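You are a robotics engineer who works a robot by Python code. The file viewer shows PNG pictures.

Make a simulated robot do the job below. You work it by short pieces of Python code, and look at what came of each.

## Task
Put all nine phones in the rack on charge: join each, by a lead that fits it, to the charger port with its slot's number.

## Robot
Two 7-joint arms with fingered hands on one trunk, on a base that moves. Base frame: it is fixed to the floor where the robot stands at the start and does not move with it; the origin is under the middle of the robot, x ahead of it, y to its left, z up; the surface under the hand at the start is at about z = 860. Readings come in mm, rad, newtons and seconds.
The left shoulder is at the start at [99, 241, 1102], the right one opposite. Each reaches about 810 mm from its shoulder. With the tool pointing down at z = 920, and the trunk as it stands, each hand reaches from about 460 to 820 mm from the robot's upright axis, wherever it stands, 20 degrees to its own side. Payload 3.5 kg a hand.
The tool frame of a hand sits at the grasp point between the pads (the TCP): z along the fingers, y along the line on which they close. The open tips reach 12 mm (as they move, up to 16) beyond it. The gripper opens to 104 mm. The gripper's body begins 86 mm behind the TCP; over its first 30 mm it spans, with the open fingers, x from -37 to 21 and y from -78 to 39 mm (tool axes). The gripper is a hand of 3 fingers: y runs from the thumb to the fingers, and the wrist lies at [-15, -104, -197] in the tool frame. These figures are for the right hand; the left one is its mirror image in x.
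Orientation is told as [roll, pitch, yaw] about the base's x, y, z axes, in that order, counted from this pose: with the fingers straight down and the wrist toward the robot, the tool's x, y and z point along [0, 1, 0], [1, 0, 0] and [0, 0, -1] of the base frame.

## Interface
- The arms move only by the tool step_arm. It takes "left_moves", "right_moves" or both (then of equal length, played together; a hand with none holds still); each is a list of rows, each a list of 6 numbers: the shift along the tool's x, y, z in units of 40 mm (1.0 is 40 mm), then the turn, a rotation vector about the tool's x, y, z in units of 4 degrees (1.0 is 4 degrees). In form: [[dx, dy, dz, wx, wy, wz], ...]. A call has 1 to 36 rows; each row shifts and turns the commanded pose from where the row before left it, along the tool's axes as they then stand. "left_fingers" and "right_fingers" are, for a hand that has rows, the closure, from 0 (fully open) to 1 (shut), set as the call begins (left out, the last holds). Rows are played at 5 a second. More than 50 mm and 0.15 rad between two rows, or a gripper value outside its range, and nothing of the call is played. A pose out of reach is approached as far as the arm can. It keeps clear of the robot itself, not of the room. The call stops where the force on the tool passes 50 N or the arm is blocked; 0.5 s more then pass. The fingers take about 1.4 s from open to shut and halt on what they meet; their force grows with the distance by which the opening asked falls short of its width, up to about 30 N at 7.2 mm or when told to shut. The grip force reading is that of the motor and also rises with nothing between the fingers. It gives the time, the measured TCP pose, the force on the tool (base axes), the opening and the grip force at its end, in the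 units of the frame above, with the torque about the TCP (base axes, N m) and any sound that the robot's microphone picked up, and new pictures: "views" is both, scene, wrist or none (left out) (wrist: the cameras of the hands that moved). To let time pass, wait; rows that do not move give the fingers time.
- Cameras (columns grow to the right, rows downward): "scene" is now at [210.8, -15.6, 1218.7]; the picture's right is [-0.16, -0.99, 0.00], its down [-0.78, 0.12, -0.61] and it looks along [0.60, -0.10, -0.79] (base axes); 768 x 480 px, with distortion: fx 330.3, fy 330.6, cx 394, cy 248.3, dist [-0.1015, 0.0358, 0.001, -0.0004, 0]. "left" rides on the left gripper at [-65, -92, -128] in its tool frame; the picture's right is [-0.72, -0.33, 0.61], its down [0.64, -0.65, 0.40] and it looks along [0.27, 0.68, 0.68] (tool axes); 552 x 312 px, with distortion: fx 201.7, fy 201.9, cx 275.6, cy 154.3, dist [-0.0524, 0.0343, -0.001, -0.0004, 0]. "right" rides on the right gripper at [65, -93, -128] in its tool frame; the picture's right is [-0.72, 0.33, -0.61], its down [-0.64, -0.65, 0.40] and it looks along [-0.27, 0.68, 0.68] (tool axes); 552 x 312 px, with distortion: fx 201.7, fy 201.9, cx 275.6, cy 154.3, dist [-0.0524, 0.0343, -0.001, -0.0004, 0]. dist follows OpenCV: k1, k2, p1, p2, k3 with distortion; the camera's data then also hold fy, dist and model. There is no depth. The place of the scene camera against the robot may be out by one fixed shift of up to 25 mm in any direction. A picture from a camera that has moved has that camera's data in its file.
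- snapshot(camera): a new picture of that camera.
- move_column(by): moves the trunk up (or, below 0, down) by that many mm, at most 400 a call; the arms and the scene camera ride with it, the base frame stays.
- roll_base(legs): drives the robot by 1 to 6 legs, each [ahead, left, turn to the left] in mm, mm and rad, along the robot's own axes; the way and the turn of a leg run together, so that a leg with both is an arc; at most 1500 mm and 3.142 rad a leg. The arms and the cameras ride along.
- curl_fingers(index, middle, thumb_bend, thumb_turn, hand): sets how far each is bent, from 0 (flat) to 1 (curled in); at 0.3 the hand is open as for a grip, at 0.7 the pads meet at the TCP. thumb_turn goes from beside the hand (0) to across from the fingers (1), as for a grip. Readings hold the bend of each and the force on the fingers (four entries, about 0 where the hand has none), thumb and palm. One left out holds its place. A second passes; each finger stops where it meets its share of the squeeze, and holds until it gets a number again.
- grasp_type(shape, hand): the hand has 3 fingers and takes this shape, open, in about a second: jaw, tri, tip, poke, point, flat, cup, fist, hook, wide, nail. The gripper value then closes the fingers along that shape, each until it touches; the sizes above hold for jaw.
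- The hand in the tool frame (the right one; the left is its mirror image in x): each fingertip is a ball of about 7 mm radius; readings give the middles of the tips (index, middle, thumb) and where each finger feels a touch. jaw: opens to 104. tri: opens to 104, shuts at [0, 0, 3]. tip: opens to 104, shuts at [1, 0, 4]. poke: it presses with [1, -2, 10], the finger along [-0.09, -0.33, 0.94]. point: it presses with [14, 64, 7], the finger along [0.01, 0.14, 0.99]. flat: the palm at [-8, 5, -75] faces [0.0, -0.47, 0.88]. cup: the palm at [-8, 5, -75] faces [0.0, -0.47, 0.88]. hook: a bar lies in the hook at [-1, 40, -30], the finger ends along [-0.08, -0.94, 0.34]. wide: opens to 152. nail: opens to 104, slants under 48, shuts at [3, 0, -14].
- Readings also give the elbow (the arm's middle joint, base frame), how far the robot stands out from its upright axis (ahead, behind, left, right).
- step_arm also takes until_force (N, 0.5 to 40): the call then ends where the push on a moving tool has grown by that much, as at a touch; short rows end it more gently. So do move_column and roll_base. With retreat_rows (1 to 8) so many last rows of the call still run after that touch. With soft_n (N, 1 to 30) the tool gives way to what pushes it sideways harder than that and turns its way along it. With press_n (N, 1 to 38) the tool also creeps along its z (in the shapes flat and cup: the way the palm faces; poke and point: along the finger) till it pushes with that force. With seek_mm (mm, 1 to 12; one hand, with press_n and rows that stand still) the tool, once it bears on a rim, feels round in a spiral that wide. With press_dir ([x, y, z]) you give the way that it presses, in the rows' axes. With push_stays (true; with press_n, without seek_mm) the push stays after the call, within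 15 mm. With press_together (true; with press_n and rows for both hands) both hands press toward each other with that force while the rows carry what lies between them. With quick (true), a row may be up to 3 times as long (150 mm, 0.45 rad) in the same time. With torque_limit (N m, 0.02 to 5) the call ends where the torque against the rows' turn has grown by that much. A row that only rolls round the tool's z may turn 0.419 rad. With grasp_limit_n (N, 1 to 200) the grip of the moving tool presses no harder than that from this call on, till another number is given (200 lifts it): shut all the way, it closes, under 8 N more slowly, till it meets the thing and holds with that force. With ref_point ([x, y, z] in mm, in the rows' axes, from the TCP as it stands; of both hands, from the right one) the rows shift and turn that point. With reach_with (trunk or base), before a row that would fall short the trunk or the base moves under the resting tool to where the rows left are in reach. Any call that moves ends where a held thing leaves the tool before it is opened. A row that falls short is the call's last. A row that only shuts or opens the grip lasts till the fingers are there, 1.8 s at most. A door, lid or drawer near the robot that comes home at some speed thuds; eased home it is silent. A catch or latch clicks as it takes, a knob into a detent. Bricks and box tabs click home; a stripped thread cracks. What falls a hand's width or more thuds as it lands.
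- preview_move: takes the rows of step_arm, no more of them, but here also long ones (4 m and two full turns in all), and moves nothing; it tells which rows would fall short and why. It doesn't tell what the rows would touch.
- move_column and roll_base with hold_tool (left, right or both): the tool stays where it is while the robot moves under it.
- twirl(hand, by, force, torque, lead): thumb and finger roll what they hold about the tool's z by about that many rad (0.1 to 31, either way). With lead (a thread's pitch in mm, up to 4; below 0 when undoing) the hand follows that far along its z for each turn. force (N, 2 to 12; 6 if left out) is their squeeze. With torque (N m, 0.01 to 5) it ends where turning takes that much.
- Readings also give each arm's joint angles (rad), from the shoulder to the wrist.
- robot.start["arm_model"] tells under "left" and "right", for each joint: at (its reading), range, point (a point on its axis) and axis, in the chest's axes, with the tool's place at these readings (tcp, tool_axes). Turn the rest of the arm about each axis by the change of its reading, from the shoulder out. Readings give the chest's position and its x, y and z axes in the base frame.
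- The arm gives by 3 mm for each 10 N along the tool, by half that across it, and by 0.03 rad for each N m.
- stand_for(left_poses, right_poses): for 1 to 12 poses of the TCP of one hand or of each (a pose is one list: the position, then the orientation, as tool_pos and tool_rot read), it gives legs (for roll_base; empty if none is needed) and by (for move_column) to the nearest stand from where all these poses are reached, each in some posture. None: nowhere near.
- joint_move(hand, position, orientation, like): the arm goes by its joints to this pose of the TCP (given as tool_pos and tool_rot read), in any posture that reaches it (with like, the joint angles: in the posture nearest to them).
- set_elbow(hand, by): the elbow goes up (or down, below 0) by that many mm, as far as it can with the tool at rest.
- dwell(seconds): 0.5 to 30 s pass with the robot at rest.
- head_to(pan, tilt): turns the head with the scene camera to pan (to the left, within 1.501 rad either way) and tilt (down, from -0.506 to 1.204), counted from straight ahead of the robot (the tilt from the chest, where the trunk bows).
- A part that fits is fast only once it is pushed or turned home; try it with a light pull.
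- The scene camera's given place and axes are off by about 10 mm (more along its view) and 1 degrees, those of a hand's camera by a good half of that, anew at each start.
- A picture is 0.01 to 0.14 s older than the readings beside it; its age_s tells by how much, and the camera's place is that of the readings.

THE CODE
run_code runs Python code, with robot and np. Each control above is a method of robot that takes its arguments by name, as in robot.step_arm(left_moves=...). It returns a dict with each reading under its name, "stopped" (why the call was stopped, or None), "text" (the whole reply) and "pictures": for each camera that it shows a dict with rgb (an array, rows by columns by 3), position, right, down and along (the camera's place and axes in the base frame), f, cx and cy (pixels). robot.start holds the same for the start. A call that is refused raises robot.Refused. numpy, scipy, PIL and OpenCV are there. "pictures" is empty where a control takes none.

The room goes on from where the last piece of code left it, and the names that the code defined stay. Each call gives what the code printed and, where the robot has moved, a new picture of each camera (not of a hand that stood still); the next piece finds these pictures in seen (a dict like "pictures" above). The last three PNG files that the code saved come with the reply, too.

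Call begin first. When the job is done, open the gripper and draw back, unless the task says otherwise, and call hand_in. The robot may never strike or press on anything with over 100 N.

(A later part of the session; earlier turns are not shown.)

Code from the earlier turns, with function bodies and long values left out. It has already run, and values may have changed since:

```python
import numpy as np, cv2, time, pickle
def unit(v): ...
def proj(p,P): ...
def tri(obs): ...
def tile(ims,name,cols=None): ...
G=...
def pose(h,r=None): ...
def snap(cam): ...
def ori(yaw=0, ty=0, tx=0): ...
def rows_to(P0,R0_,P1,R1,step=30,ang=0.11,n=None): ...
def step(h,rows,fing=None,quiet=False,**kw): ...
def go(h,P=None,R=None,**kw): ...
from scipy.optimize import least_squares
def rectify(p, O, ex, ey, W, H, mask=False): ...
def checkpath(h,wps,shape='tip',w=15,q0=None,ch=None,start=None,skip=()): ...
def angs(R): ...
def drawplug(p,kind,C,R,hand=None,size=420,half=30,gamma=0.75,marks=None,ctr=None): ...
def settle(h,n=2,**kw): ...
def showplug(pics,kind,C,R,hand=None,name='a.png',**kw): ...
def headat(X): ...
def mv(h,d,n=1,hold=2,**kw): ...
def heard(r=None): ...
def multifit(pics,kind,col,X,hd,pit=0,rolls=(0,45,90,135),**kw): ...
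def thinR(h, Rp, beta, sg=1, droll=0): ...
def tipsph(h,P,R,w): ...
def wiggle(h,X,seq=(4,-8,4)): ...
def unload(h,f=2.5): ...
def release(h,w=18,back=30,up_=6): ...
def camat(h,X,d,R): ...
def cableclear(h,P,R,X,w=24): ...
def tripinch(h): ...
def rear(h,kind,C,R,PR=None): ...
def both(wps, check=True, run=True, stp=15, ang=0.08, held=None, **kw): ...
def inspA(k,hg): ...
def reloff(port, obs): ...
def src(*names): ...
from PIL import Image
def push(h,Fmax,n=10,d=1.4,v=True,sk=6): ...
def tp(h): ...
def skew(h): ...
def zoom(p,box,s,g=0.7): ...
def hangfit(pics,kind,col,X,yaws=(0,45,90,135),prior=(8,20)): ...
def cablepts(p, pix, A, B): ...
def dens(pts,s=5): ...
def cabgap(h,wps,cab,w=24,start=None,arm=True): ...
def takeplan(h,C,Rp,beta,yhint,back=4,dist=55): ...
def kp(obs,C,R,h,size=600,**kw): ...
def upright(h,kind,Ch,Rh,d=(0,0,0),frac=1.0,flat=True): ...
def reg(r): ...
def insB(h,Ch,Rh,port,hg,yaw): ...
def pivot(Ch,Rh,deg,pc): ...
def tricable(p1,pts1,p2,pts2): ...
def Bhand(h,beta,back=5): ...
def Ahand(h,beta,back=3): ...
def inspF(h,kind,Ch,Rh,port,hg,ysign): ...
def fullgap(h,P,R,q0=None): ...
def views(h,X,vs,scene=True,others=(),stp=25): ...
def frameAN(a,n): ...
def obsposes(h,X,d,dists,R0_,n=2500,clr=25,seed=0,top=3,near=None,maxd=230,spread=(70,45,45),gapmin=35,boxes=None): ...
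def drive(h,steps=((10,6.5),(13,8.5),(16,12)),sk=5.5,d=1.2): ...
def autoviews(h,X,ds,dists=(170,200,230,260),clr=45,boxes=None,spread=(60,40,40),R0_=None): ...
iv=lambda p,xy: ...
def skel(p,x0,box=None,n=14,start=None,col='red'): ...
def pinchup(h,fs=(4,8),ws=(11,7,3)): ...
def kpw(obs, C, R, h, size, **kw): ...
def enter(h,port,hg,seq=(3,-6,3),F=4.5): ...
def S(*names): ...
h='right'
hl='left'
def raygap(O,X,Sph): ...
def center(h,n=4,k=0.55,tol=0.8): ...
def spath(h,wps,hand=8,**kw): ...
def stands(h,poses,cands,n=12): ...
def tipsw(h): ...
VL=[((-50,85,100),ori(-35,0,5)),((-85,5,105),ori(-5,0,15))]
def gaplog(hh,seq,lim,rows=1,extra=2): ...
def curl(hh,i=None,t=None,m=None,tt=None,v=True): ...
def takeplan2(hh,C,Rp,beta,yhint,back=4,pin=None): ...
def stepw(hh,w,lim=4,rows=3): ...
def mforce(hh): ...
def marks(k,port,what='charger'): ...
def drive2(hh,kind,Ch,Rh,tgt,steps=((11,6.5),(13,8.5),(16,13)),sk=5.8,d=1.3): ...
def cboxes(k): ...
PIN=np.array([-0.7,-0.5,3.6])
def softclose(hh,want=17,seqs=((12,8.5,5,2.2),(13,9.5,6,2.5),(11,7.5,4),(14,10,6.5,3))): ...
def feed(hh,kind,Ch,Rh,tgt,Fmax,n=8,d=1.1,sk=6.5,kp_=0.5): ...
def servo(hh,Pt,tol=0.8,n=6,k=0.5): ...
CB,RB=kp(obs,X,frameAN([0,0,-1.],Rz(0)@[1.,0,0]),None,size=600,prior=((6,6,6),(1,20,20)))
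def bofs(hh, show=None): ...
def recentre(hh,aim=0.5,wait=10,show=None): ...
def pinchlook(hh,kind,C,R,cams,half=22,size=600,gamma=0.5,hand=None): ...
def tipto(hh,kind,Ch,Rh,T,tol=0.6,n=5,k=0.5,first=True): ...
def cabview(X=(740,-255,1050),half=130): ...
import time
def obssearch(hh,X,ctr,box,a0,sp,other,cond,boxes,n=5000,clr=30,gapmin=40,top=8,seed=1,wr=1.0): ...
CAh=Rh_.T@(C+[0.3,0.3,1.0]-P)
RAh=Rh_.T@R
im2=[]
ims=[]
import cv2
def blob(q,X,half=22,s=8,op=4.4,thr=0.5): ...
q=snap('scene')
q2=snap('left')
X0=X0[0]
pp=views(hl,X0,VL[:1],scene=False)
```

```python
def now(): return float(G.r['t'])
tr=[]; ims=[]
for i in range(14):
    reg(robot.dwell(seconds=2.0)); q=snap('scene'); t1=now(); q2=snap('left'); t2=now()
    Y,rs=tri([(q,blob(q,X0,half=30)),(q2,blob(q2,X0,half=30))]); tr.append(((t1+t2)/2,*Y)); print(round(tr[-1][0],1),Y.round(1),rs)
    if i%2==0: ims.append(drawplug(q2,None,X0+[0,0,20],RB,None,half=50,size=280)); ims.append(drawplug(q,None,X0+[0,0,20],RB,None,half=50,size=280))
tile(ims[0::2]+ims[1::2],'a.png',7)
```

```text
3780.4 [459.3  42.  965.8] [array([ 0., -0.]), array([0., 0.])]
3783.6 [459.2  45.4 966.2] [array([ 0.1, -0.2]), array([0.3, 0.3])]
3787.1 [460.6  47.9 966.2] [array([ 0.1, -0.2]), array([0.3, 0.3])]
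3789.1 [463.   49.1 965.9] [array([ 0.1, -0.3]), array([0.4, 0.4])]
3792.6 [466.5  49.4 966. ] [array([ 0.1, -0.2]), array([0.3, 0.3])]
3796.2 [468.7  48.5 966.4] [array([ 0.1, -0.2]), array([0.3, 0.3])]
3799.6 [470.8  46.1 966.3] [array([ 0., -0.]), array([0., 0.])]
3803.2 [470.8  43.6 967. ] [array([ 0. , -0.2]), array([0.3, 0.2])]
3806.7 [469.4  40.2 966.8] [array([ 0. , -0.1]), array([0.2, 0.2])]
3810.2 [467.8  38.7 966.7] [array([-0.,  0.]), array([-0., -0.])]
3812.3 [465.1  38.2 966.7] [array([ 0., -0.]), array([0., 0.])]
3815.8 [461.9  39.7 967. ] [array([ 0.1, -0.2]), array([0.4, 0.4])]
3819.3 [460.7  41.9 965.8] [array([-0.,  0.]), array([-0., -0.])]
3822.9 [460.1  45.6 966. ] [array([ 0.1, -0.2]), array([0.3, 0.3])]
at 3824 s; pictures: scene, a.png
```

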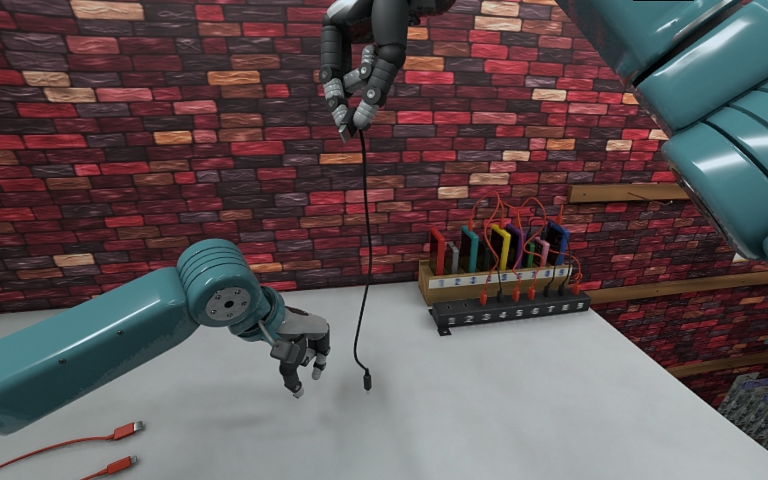

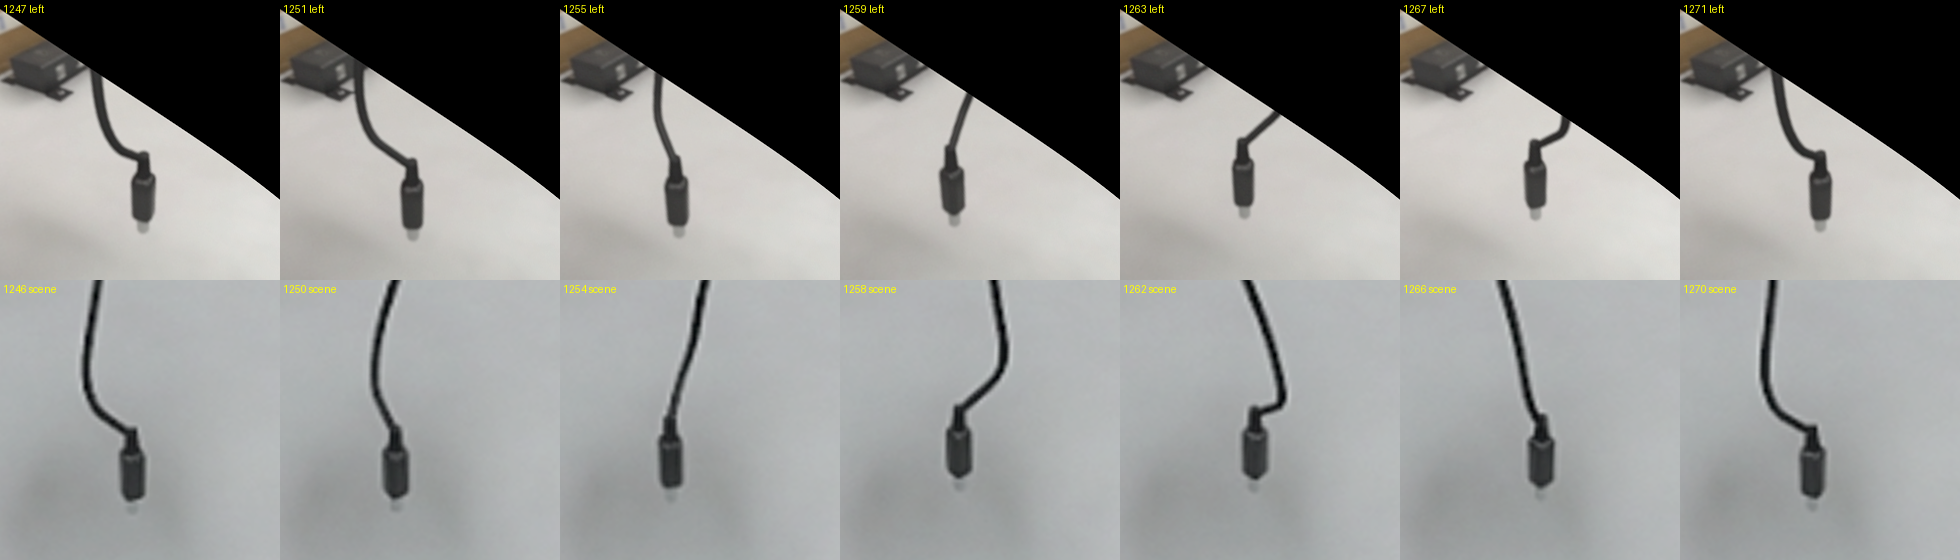

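```python
tr=np.array(tr)
def cres(x): return np.r_[x[0]+x[2]*np.sin(2*np.pi*(tr[:,0]-x[3])/x[4])-tr[:,1],x[1]+x[2]*np.cos(2*np.pi*(tr[:,0]-x[3])/x[4])-tr[:,2]]
xs=least_squares(cres,[465,44,5.5,3791.5,39.1]).x; print(xs)
def nextpeak(lead=0): return xs[3]+np.ceil((now()+lead-xs[3])/xs[4])*xs[4]
def waitto(t):
    while t-now()>0.9: reg(robot.dwell(seconds=float(min(20,max(0.5,t-now()-0.45 if t-now()<3 else t-now()-2.2)))))
C=np.array([xs[0],xs[1]+xs[2]-0.3,965.6]); R=np.c_[[0,0,-1.],[0,1,0],[1,0,0]]
Pt,Rt,ap=takeplan2(hl,C,R,-25,(1,0,0),4.5,PIN); print(Pt,angs(Rt),ap)
wps=[((490,125,960),ori(-15,10,0)),(Pt-ap*45,Rt)]
print(checkpath(hl,wps+[(Pt,Rt)]),fullgap(hl,Pt,Rt))
spath(hl,wps,stp=15,quiet=True); go(hl,Pt-ap*10,Rt,stp=6,quiet=True); go(hl,Pt,Rt,stp=3,quiet=True); servo(hl,Pt)
tpk=nextpeak(2); waitto(tpk-0.3); print(now(),tpk)
ps=pinchlook(hl,'B',C,R,('left','right','scene'),half=26); print(now())
```

```text
[ 465.43   44.09    5.73 3792.21   39.38]
[465.93  51.68 973.07] [ -0. -25.   0.] [ 0. -1.  0.]
{'hand': (70.2, 'table', 28), 'arm': (127.5, 'table', 6), 'err': np.float64(0.1), 'jump': np.float64(0.19), 'q': array([ 1.49,  0.36, -1.13,  1.94,  0.81, -1.5 ,  1.53])} (137.2, np.float64(0.0))
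servo 5 [ 0.  -1.2  0.4]
3870.2 3870.971521564593
[[ -0.4  18.9   4.2]
 [ -0.7 -20.2   2.4]]
3870.2
at 3870 s; pictures: scene, left, a.png
```

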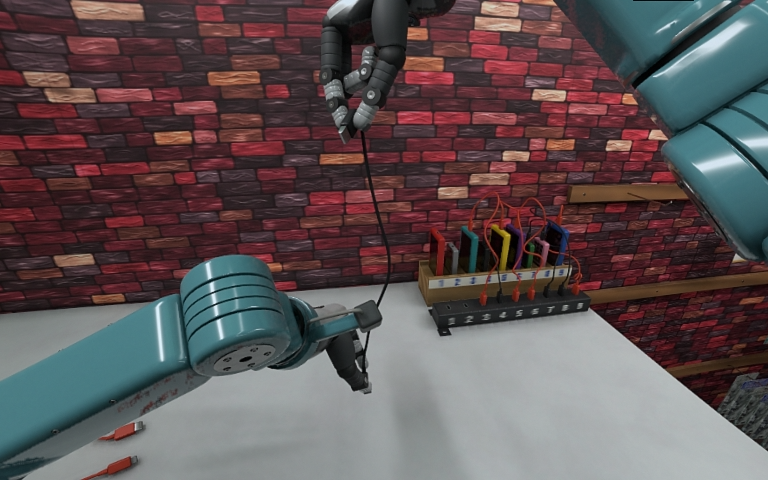

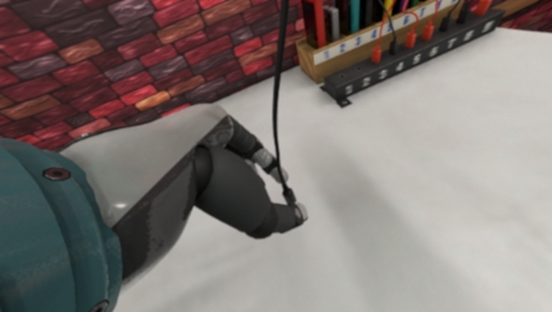

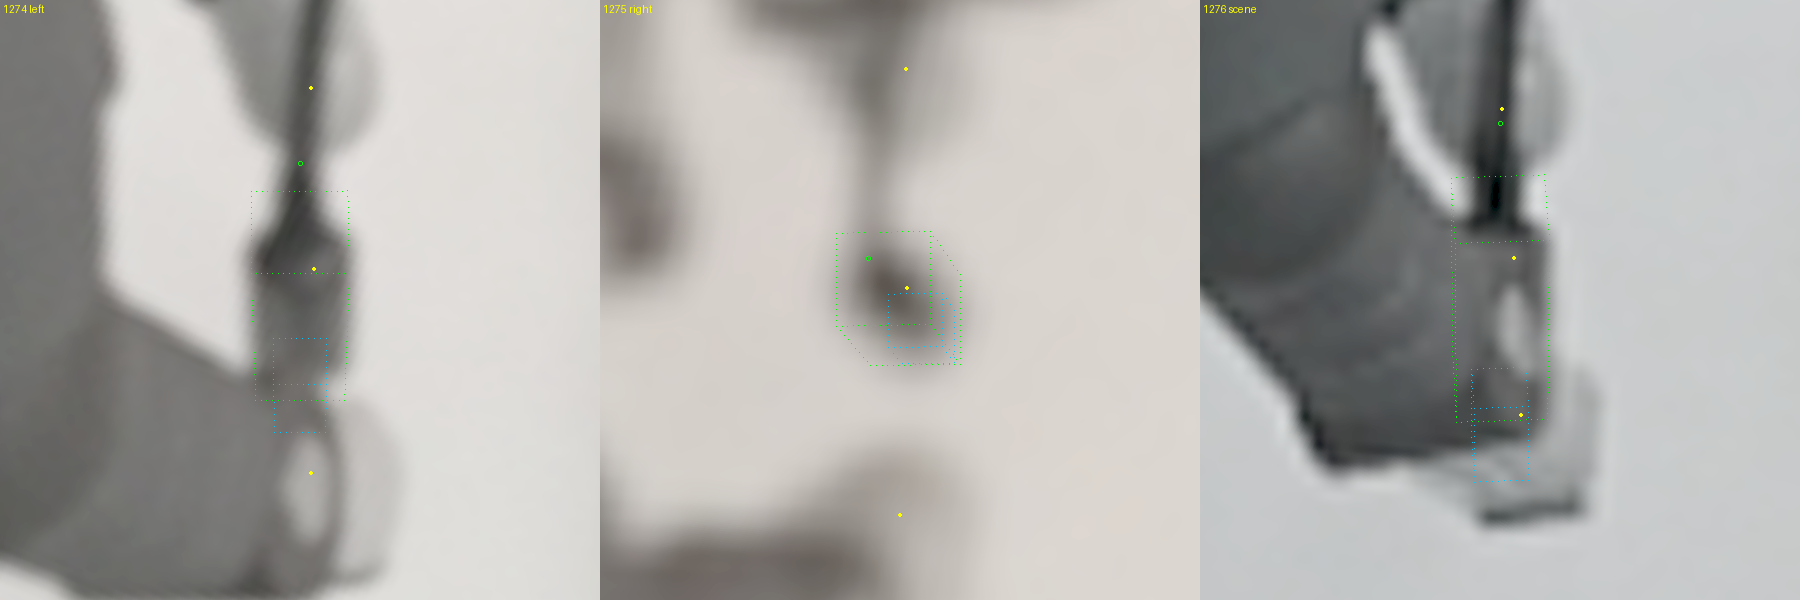

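```python
servo(hl,Pt+[0,0.1,0],tol=0.5,n=8,k=0.6); reg(robot.dwell(seconds=0.5))
tpk=nextpeak(8); waitto(tpk-4.0); stepw(hl,15); print(now(),tpk)
waitto(tpk-1.2); sh=[]; o_,wd,ex=bofs(hl,sh); print('offset',round(o_,2),'width',round(wd,1),now())
if abs(o_)<0.7:
    g=stepw(hl,0,8,rows=4); print(now())
ps=pinchlook(hl,'B',C,R,('left','right','scene'),half=26); sh[0].save('b.png')
```

```text
servo 7 [-1.1  0.8  0.4]
w 15 gap 28.0 [-0.8 13.4  4. ] [  0.  -14.6   3.3] 16.3 [0.1, 0.1] None
3907.1 3910.353062158798
offset 1.97 width 7.2 3909.1
[[ -0.8  13.4   4. ]
 [  0.  -14.6   3.3]]
at 3911 s; pictures: scene, left, a.png, b.png
```

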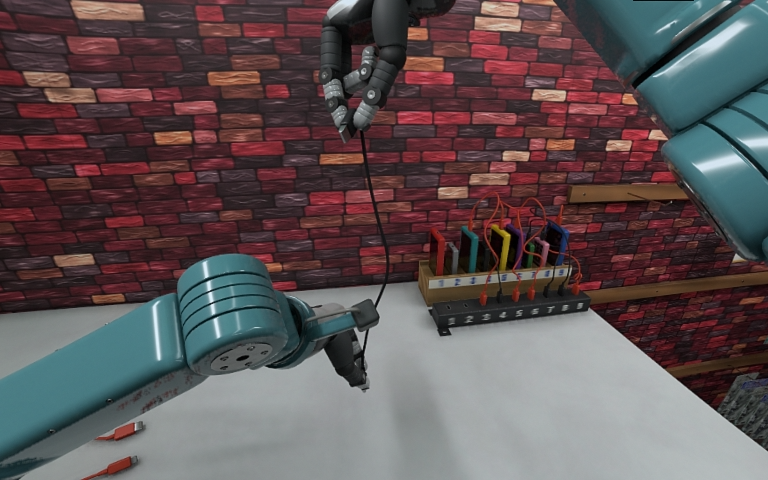

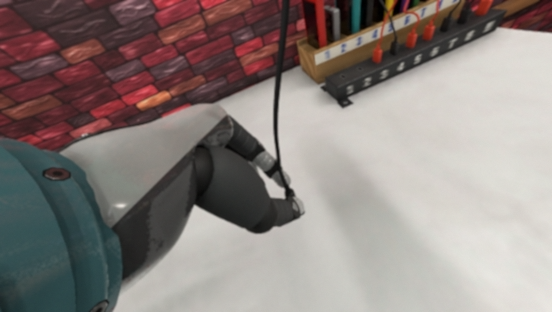

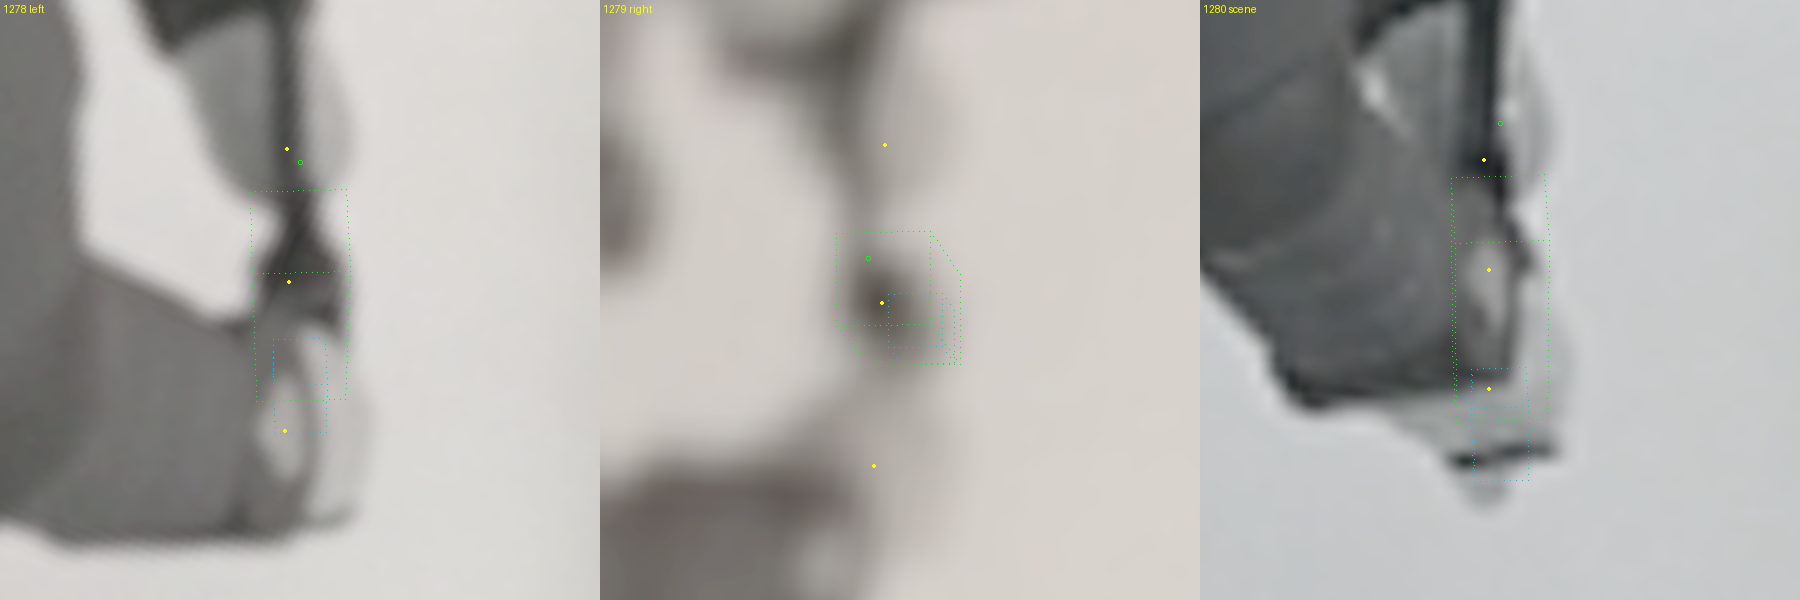

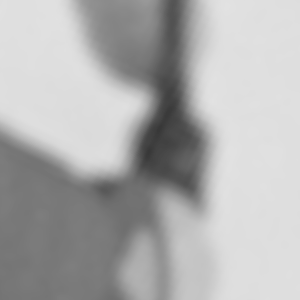

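```python
stepw(hl,22)
for i in range(10):
    e=Pt+[0,-0.3,-0.3]-pose(hl)[0]
    if abs(e[1])<0.4 and abs(e[0])<1.0 and abs(e[2])<1.0: break
    mv(hl,0.4*e,hold=3)
print(i,(pose(hl)[0]-Pt).round(1))
tpk=nextpeak(7); waitto(tpk-5.0); stepw(hl,15); print(now(),tpk,(pose(hl)[0]-Pt).round(1))
waitto(tpk-2.0); log=[]
for i in range(7):
    sh=[]; o_,wd,ex=bofs(hl,sh); log.append((round(o_,2),round(wd,1)))
    if abs(o_)<0.55:
        g=stepw(hl,0,8,rows=4); print('closed',now()); break
print(log)
ps=pinchlook(hl,'B',C,R,('left','right','scene'),half=26); sh[0].save('b.png')
```

```text
w 22 gap 37.8 [ 0.  18.7  4.5] [  0.  -19.1   3. ] 24.2 [0.1, 0.1] None
9 [ 0.6 -1.2  0.6]
w 15 gap 29.9 [ 0.6 14.9  3.9] [ -0.7 -15.    3.6] 15.9 [0.0, 0.0] None
3946.6 3949.7346027530034 [ 0.6 -1.2  0.6]
[(np.float64(3.27), np.float64(8.4)), (np.float64(3.29), np.float64(8.3)), (np.float64(3.28), np.float64(8.4)), (np.float64(3.27), np.float64(8.4)), (np.float64(3.27), np.float64(8.4)), (np.float64(3.27), np.float64(8.4)), (np.float64(3.25), np.float64(8.4))]
[[  0.6  14.9   3.9]
 [ -0.7 -15.    3.6]]
at 3953 s; pictures: scene, a.png, b.png
```

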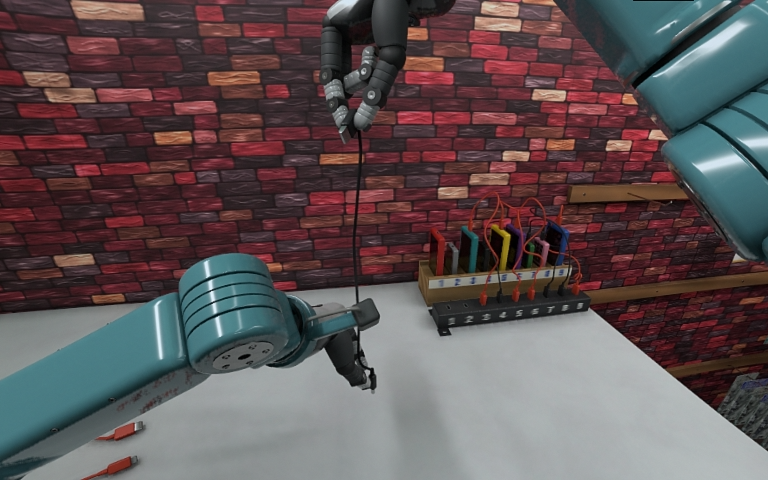

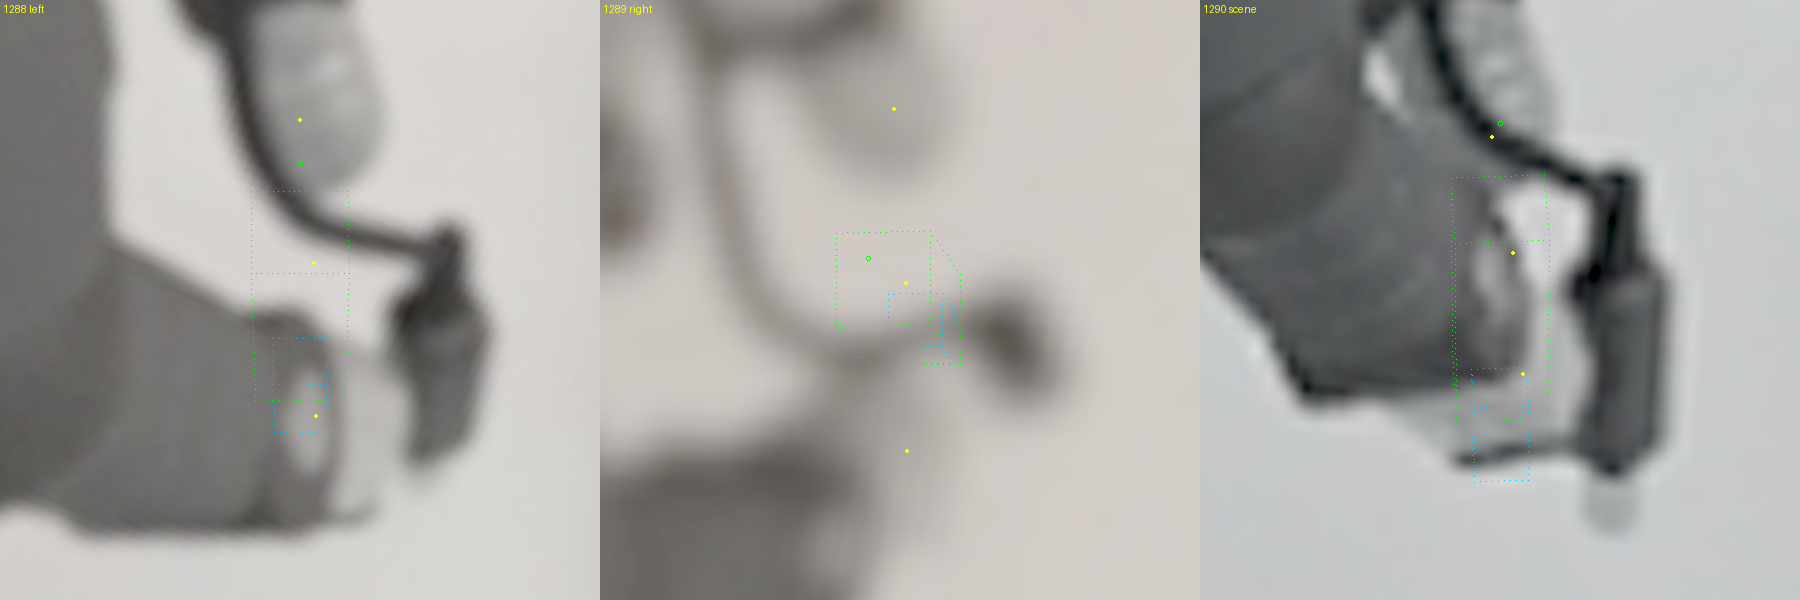

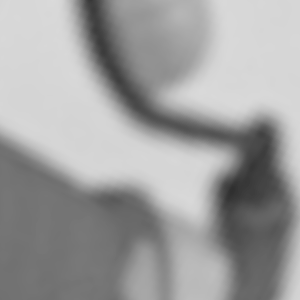

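```python
step(hl,rows_to(*pose(hl),pose(hl)[0]+[-3.2,0,0],pose(hl)[1],n=1)+[[0]*6]*3,fing=1-26/103.,quiet=True)
print((pose(hl)[0]-Pt).round(1),now())
def bofs2(hh,show=None,wd_=11):
    q=snap(hh); P,R_=pose(hh); X=P+R_@PIN; v=unit(X-q['position']); y=R_[:,1]; ey=-unit(y-v*(v@y)); ex=np.cross(ey,v)
    s=8; hf=20; a=rectify(q,X-ex*hf-ey*hf,ex/s,ey/s,2*hf*s,2*hf*s).astype(float).mean(2)
    m=(a<G.thr).astype(np.uint8); m[:,:int((hf-6)*s)]=0; m[int((hf+7)*s):]=0; m[:int((hf-11)*s)]=0
    m=cv2.morphologyEx(m,cv2.MORPH_OPEN,cv2.getStructuringElement(cv2.MORPH_ELLIPSE,(int(4*s)|1,int(4*s)|1)))
    if show is not None: show.append(Image.fromarray(np.dstack([(255*(a/255)**0.5)]*2+[np.maximum(255*(a/255)**0.5,m*255)]).astype(np.uint8)))
    if m.sum()==0: return None
    yy,xx=np.nonzero(m); return ((xx.mean()+0.5)/s-hf,(yy.min()+0.5)/s-hf)
q=snap('left'); X=pose(hl)[0]+pose(hl)[1]@PIN
G.thr=62; log=[]; sh=[]; small=False; done=False
for i in range(40):
    o_,wd,ex=bofs(hl,sh); log.append((round(float(o_),1),round(float(wd),1)))
    if not small and o_<2.6 and 5.5<wd<9 and i>2: stepw(hl,16); small=True; continue
    if small and -0.5<o_<0.75 and 5.5<wd<9:
        g=stepw(hl,0,8,rows=4); print('closed',now()); done=True; break
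    if small and o_<-0.5: break
print(log)
ps=pinchlook(hl,'B',C,R,('left','right','scene'),half=26); tile(sh[-12:],'b.png',6)
```

```text
[-2.6 -0.6 -0.5] 3957.9
[(6.5, 1.9), (6.2, 2.4), (6.0, 2.9), (5.7, 3.5), (5.6, 3.7), (5.6, 3.7), (5.6, 3.7), (5.6, 3.7), (5.6, 3.7), (5.6, 3.7), (5.6, 3.7), (5.6, 3.7), (5.6, 3.7), (5.6, 3.7), (5.6, 3.7), (5.6, 3.7), (5.6, 3.7), (5.6, 3.7), (5.6, 3.7), (5.6, 3.7), (5.6, 3.7), (5.6, 3.7), (5.6, 3.7), (5.6, 3.7), (5.6, 3.7), (5.6, 3.7), (5.6, 3.7), (5.6, 3.7), (5.6, 3.7), (5.6, 3.7), (5.6, 3.7), (5.6, 3.7), (5.6, 3.7), (5.6, 3.7), (5.6, 3.7), (5.6, 3.7), (5.6, 3.7), (5.6, 3.7), (5.6, 3.7), (5.6, 3.7)]
[[ -0.7  19.2   3.7]
 [ -0.3 -20.6   2.2]]
at 3961 s; pictures: scene, left, a.png, b.png
```

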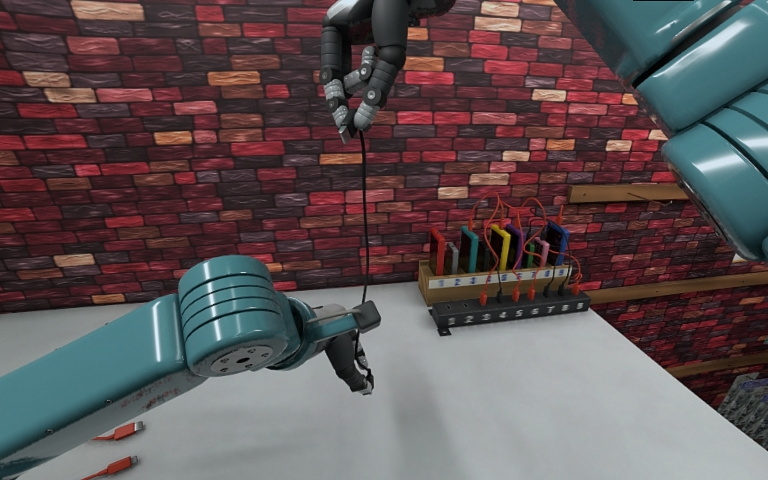

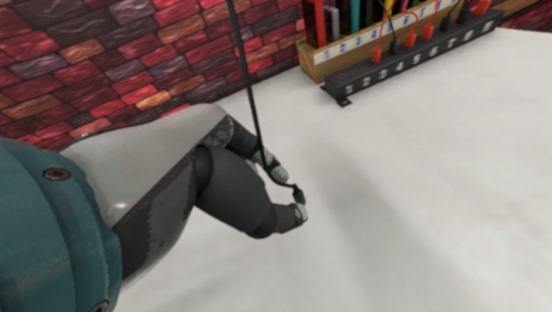

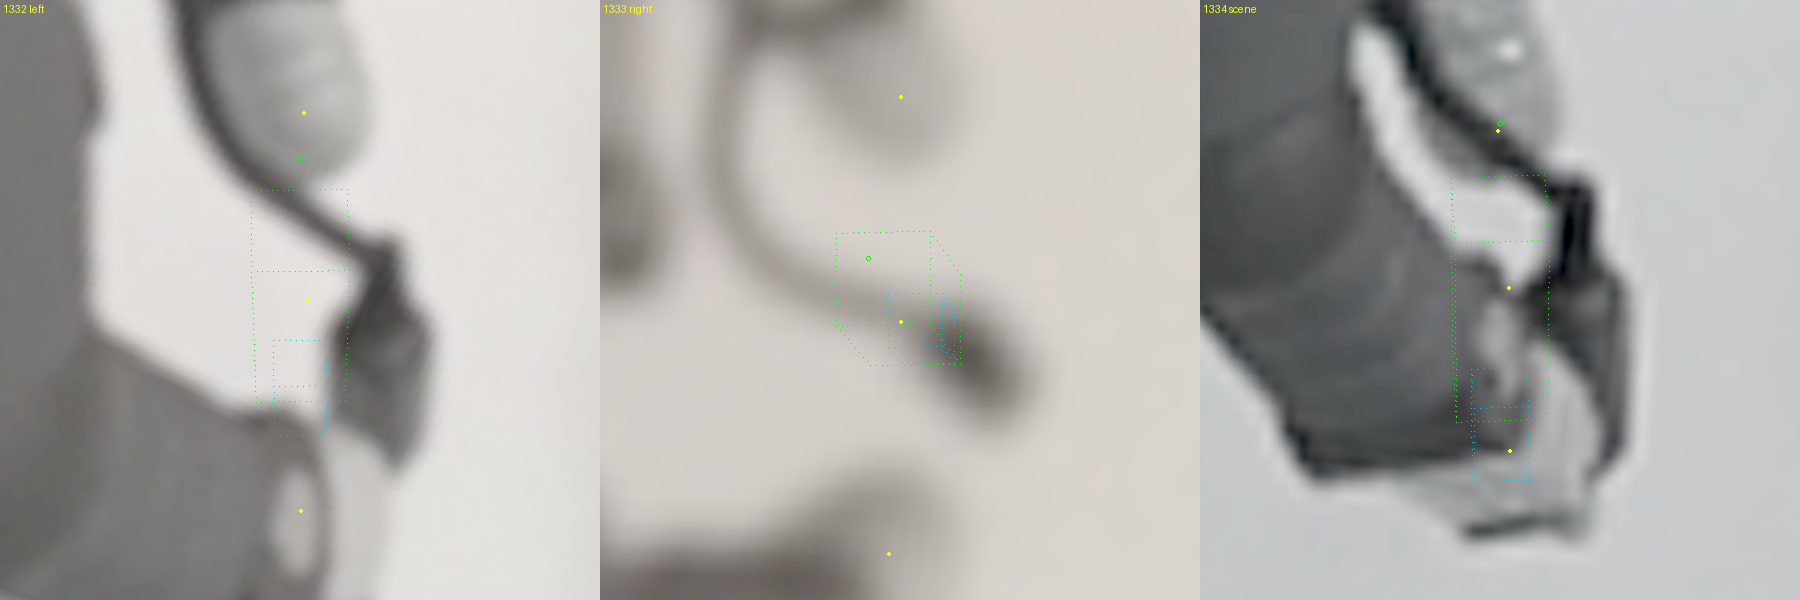

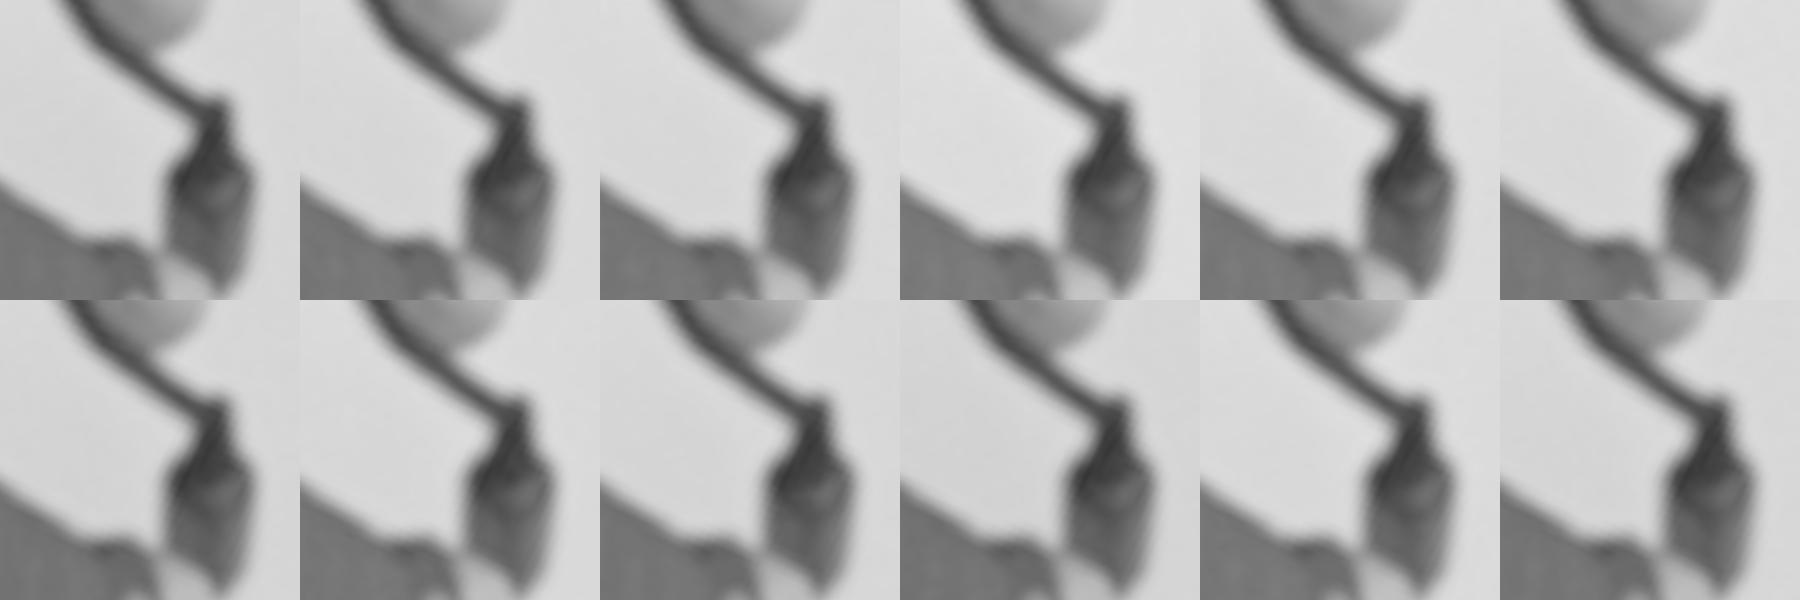

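```python
log=[]; sh=[]; small=False; done=False
for i in range(30):
    if i%3==0: reg(robot.dwell(seconds=0.5))
    o_,wd,ex=bofs(hl,sh); log.append((round(float(o_),1),round(float(wd),1)))
    if not small and o_<2.4 and 5.5<wd<9.5: stepw(hl,16); small=True; continue
    if small and -0.6<o_<0.6 and 5.5<wd<9.5:
        g=stepw(hl,0,8,rows=4); print('closed',now()); done=True; break
    if small and o_<-0.6: break
print(log)
ps=pinchlook(hl,'B',C,R,('left','right','scene'),half=26); tile(sh[-12:],'b.png',6)
```

```text
w 16 gap 31.2 [-0.6 15.4  3.8] [  0.4 -15.8   3. ] 16.8 [0.0, 0.1] None
w 0 gap 13.7 [-0.3  8.5  5. ] [-0.4 -5.2  2.6] 0.1 [8.1, 8.1] [[-1.4, 6.0, 4.0], None, [0.8, -3.1, 2.7]]
closed 3970.0
[(5.3, 4.3), (5.0, 4.6), (4.6, 4.7), (3.3, 4.9), (3.2, 4.9), (3.2, 4.9), (2.2, 5.3), (1.7, 6.1), (0.4, 7.7)]
[[-0.3  8.5  5. ]
 [-0.4 -5.2  2.6]]
at 3970 s; pictures: scene, left, a.png, b.png
```

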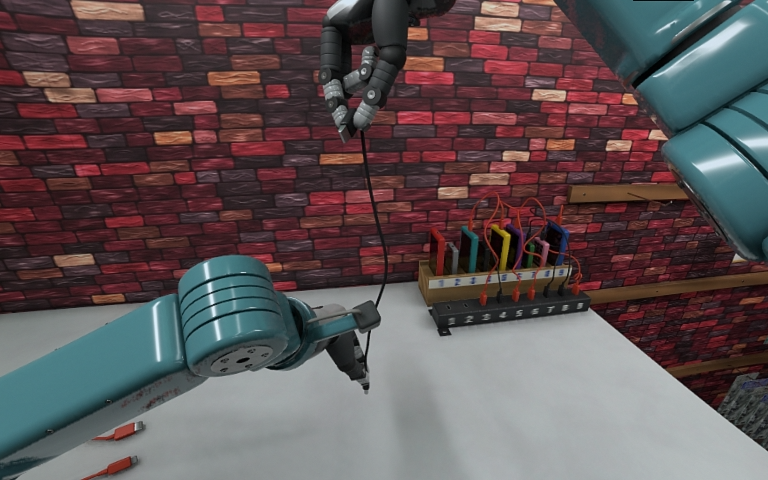

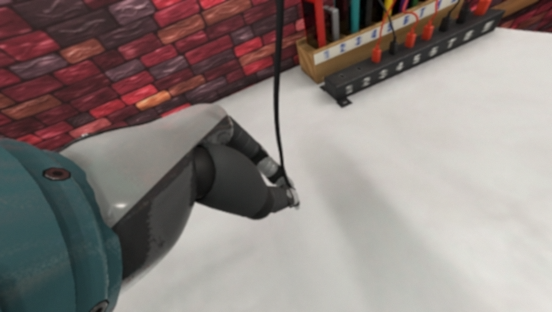

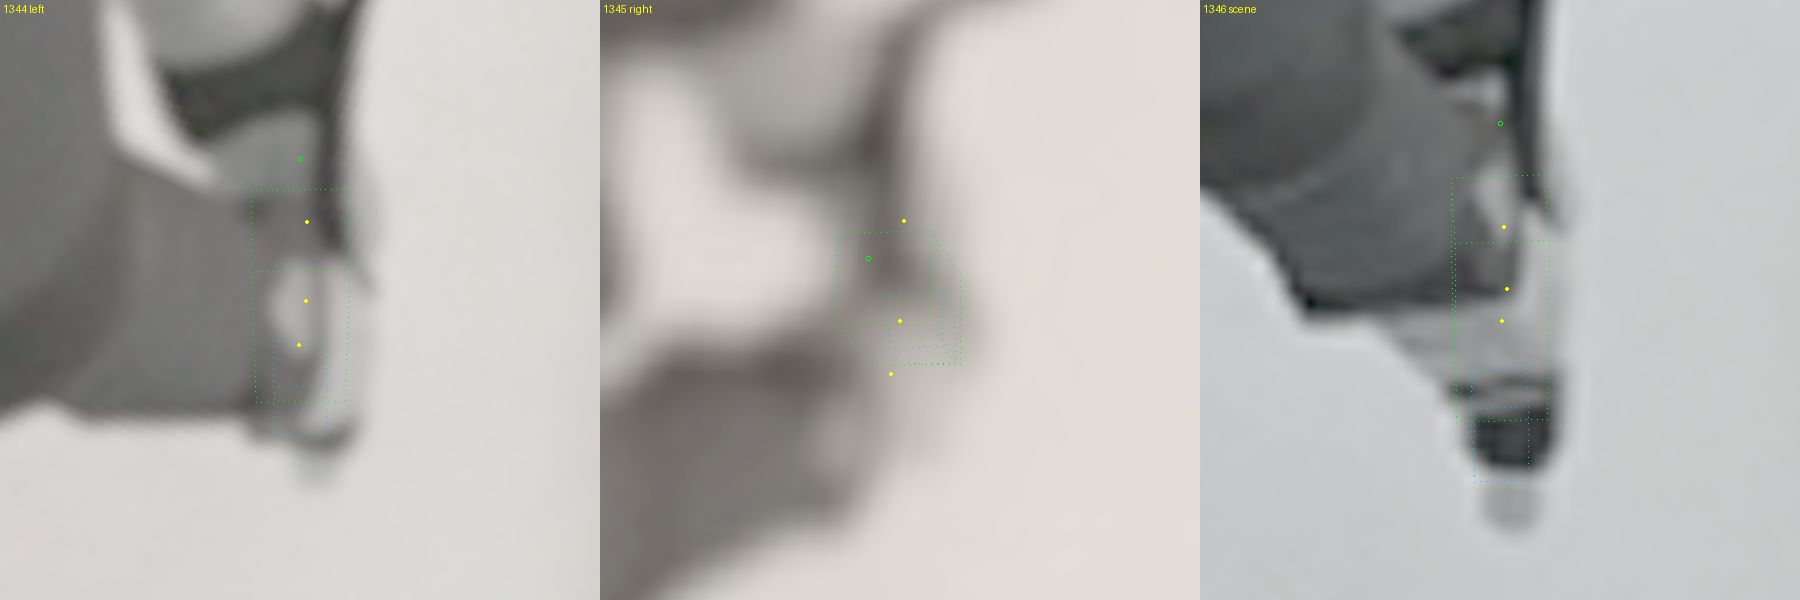

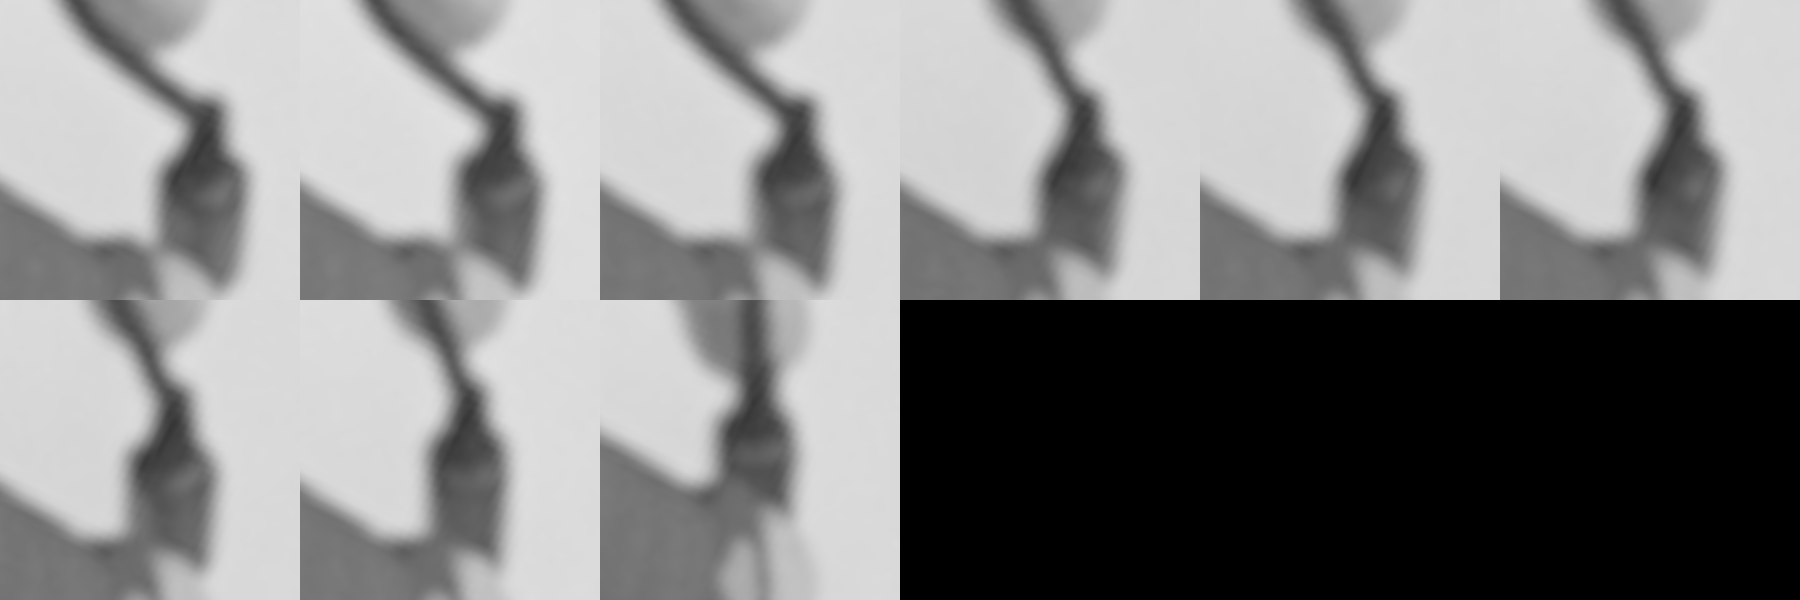

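```python
step(hl,[[0]*6]*3,fing=1.0,grasp_limit_n=6.5,quiet=True); tp(hl)
P,R_=pose(hl); CBh=R_.T@(np.array([463.5,48.6,965.0])-P); RBh=R_.T@R; print(CBh,RBh.round(2))
wps=[(((480,70,990),ori(-15,-22,0)),((480,-30,1210),ori(65,5,0))),(((500,90,1010),ori(-35,-20,0)),((500,-70,1060),ori(75,-25,0)))]
both(wps,stp=12); tp(hl); tp(h)
headat((500,20,1020)); settle(hl,2)
G.shift={}; pb=[snap(c) for c in ('left','right','scene')]
showplug(pb,'B',CBh,RBh,hl,half=24,size=600,gamma=0.5); showplug(pb,'A',CAh,RAh,h,half=26,size=600,gamma=0.5,name='b.png')
```

```text
left tip [0.68, 1.0, 0.7, 1.0] [[-0.3, 8.5, 5.0], [8.1, -3.1, -57.9], [0.5, -4.7, 2.5]] 0.1 [6.9, 6.9] [[-0.7, 5.9, 4.2], None, [0.0, -2.4, 2.6]]
[0.9  0.07 7.85] [[ 0.42  0.91 -0.  ]
 [-0.    0.    1.  ]
 [ 0.91 -0.42  0.  ]]
{'gap': 106.4, 'len': 284, 'err': 0, 'clr': (116.8, 'table', 28, 'left')}
t3976 l P[ 499.8   90.9 1010.1] F[ 0.1  0.4 -0.3] w0.1 ff(6.8, 0.1, 6.8) | stops so far: 1 err 0.9
t3976 r P[ 499.4  -67.4 1060.1] F[ 0.2 -0.5  1. ] w8.8 ff(8.0, 0.1, 8.0) | stops so far: 1 err 2.7
left tip [0.67, 1.0, 0.7, 1.0] [[-0.3, 8.5, 5.0], [8.1, -3.1, -57.9], [0.5, -4.7, 2.5]] 0.1 [6.8, 6.8] [[-0.3, 6.5, 4.1], None, [-0.2, -1.2, 2.4]]
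right tip [0.68, 1.0, 0.68, 1.0] [[0.9, 10.3, 3.9], [-9.4, -1.7, -59.6], [-0.2, -8.1, 2.2]] 8.8 [8.0, 8.0] [[1.5, 5.1, 3.2], None, [0.5, -3.2, 2.6]]
at 3978 s; pictures: scene, right, left, a.png, b.png
```

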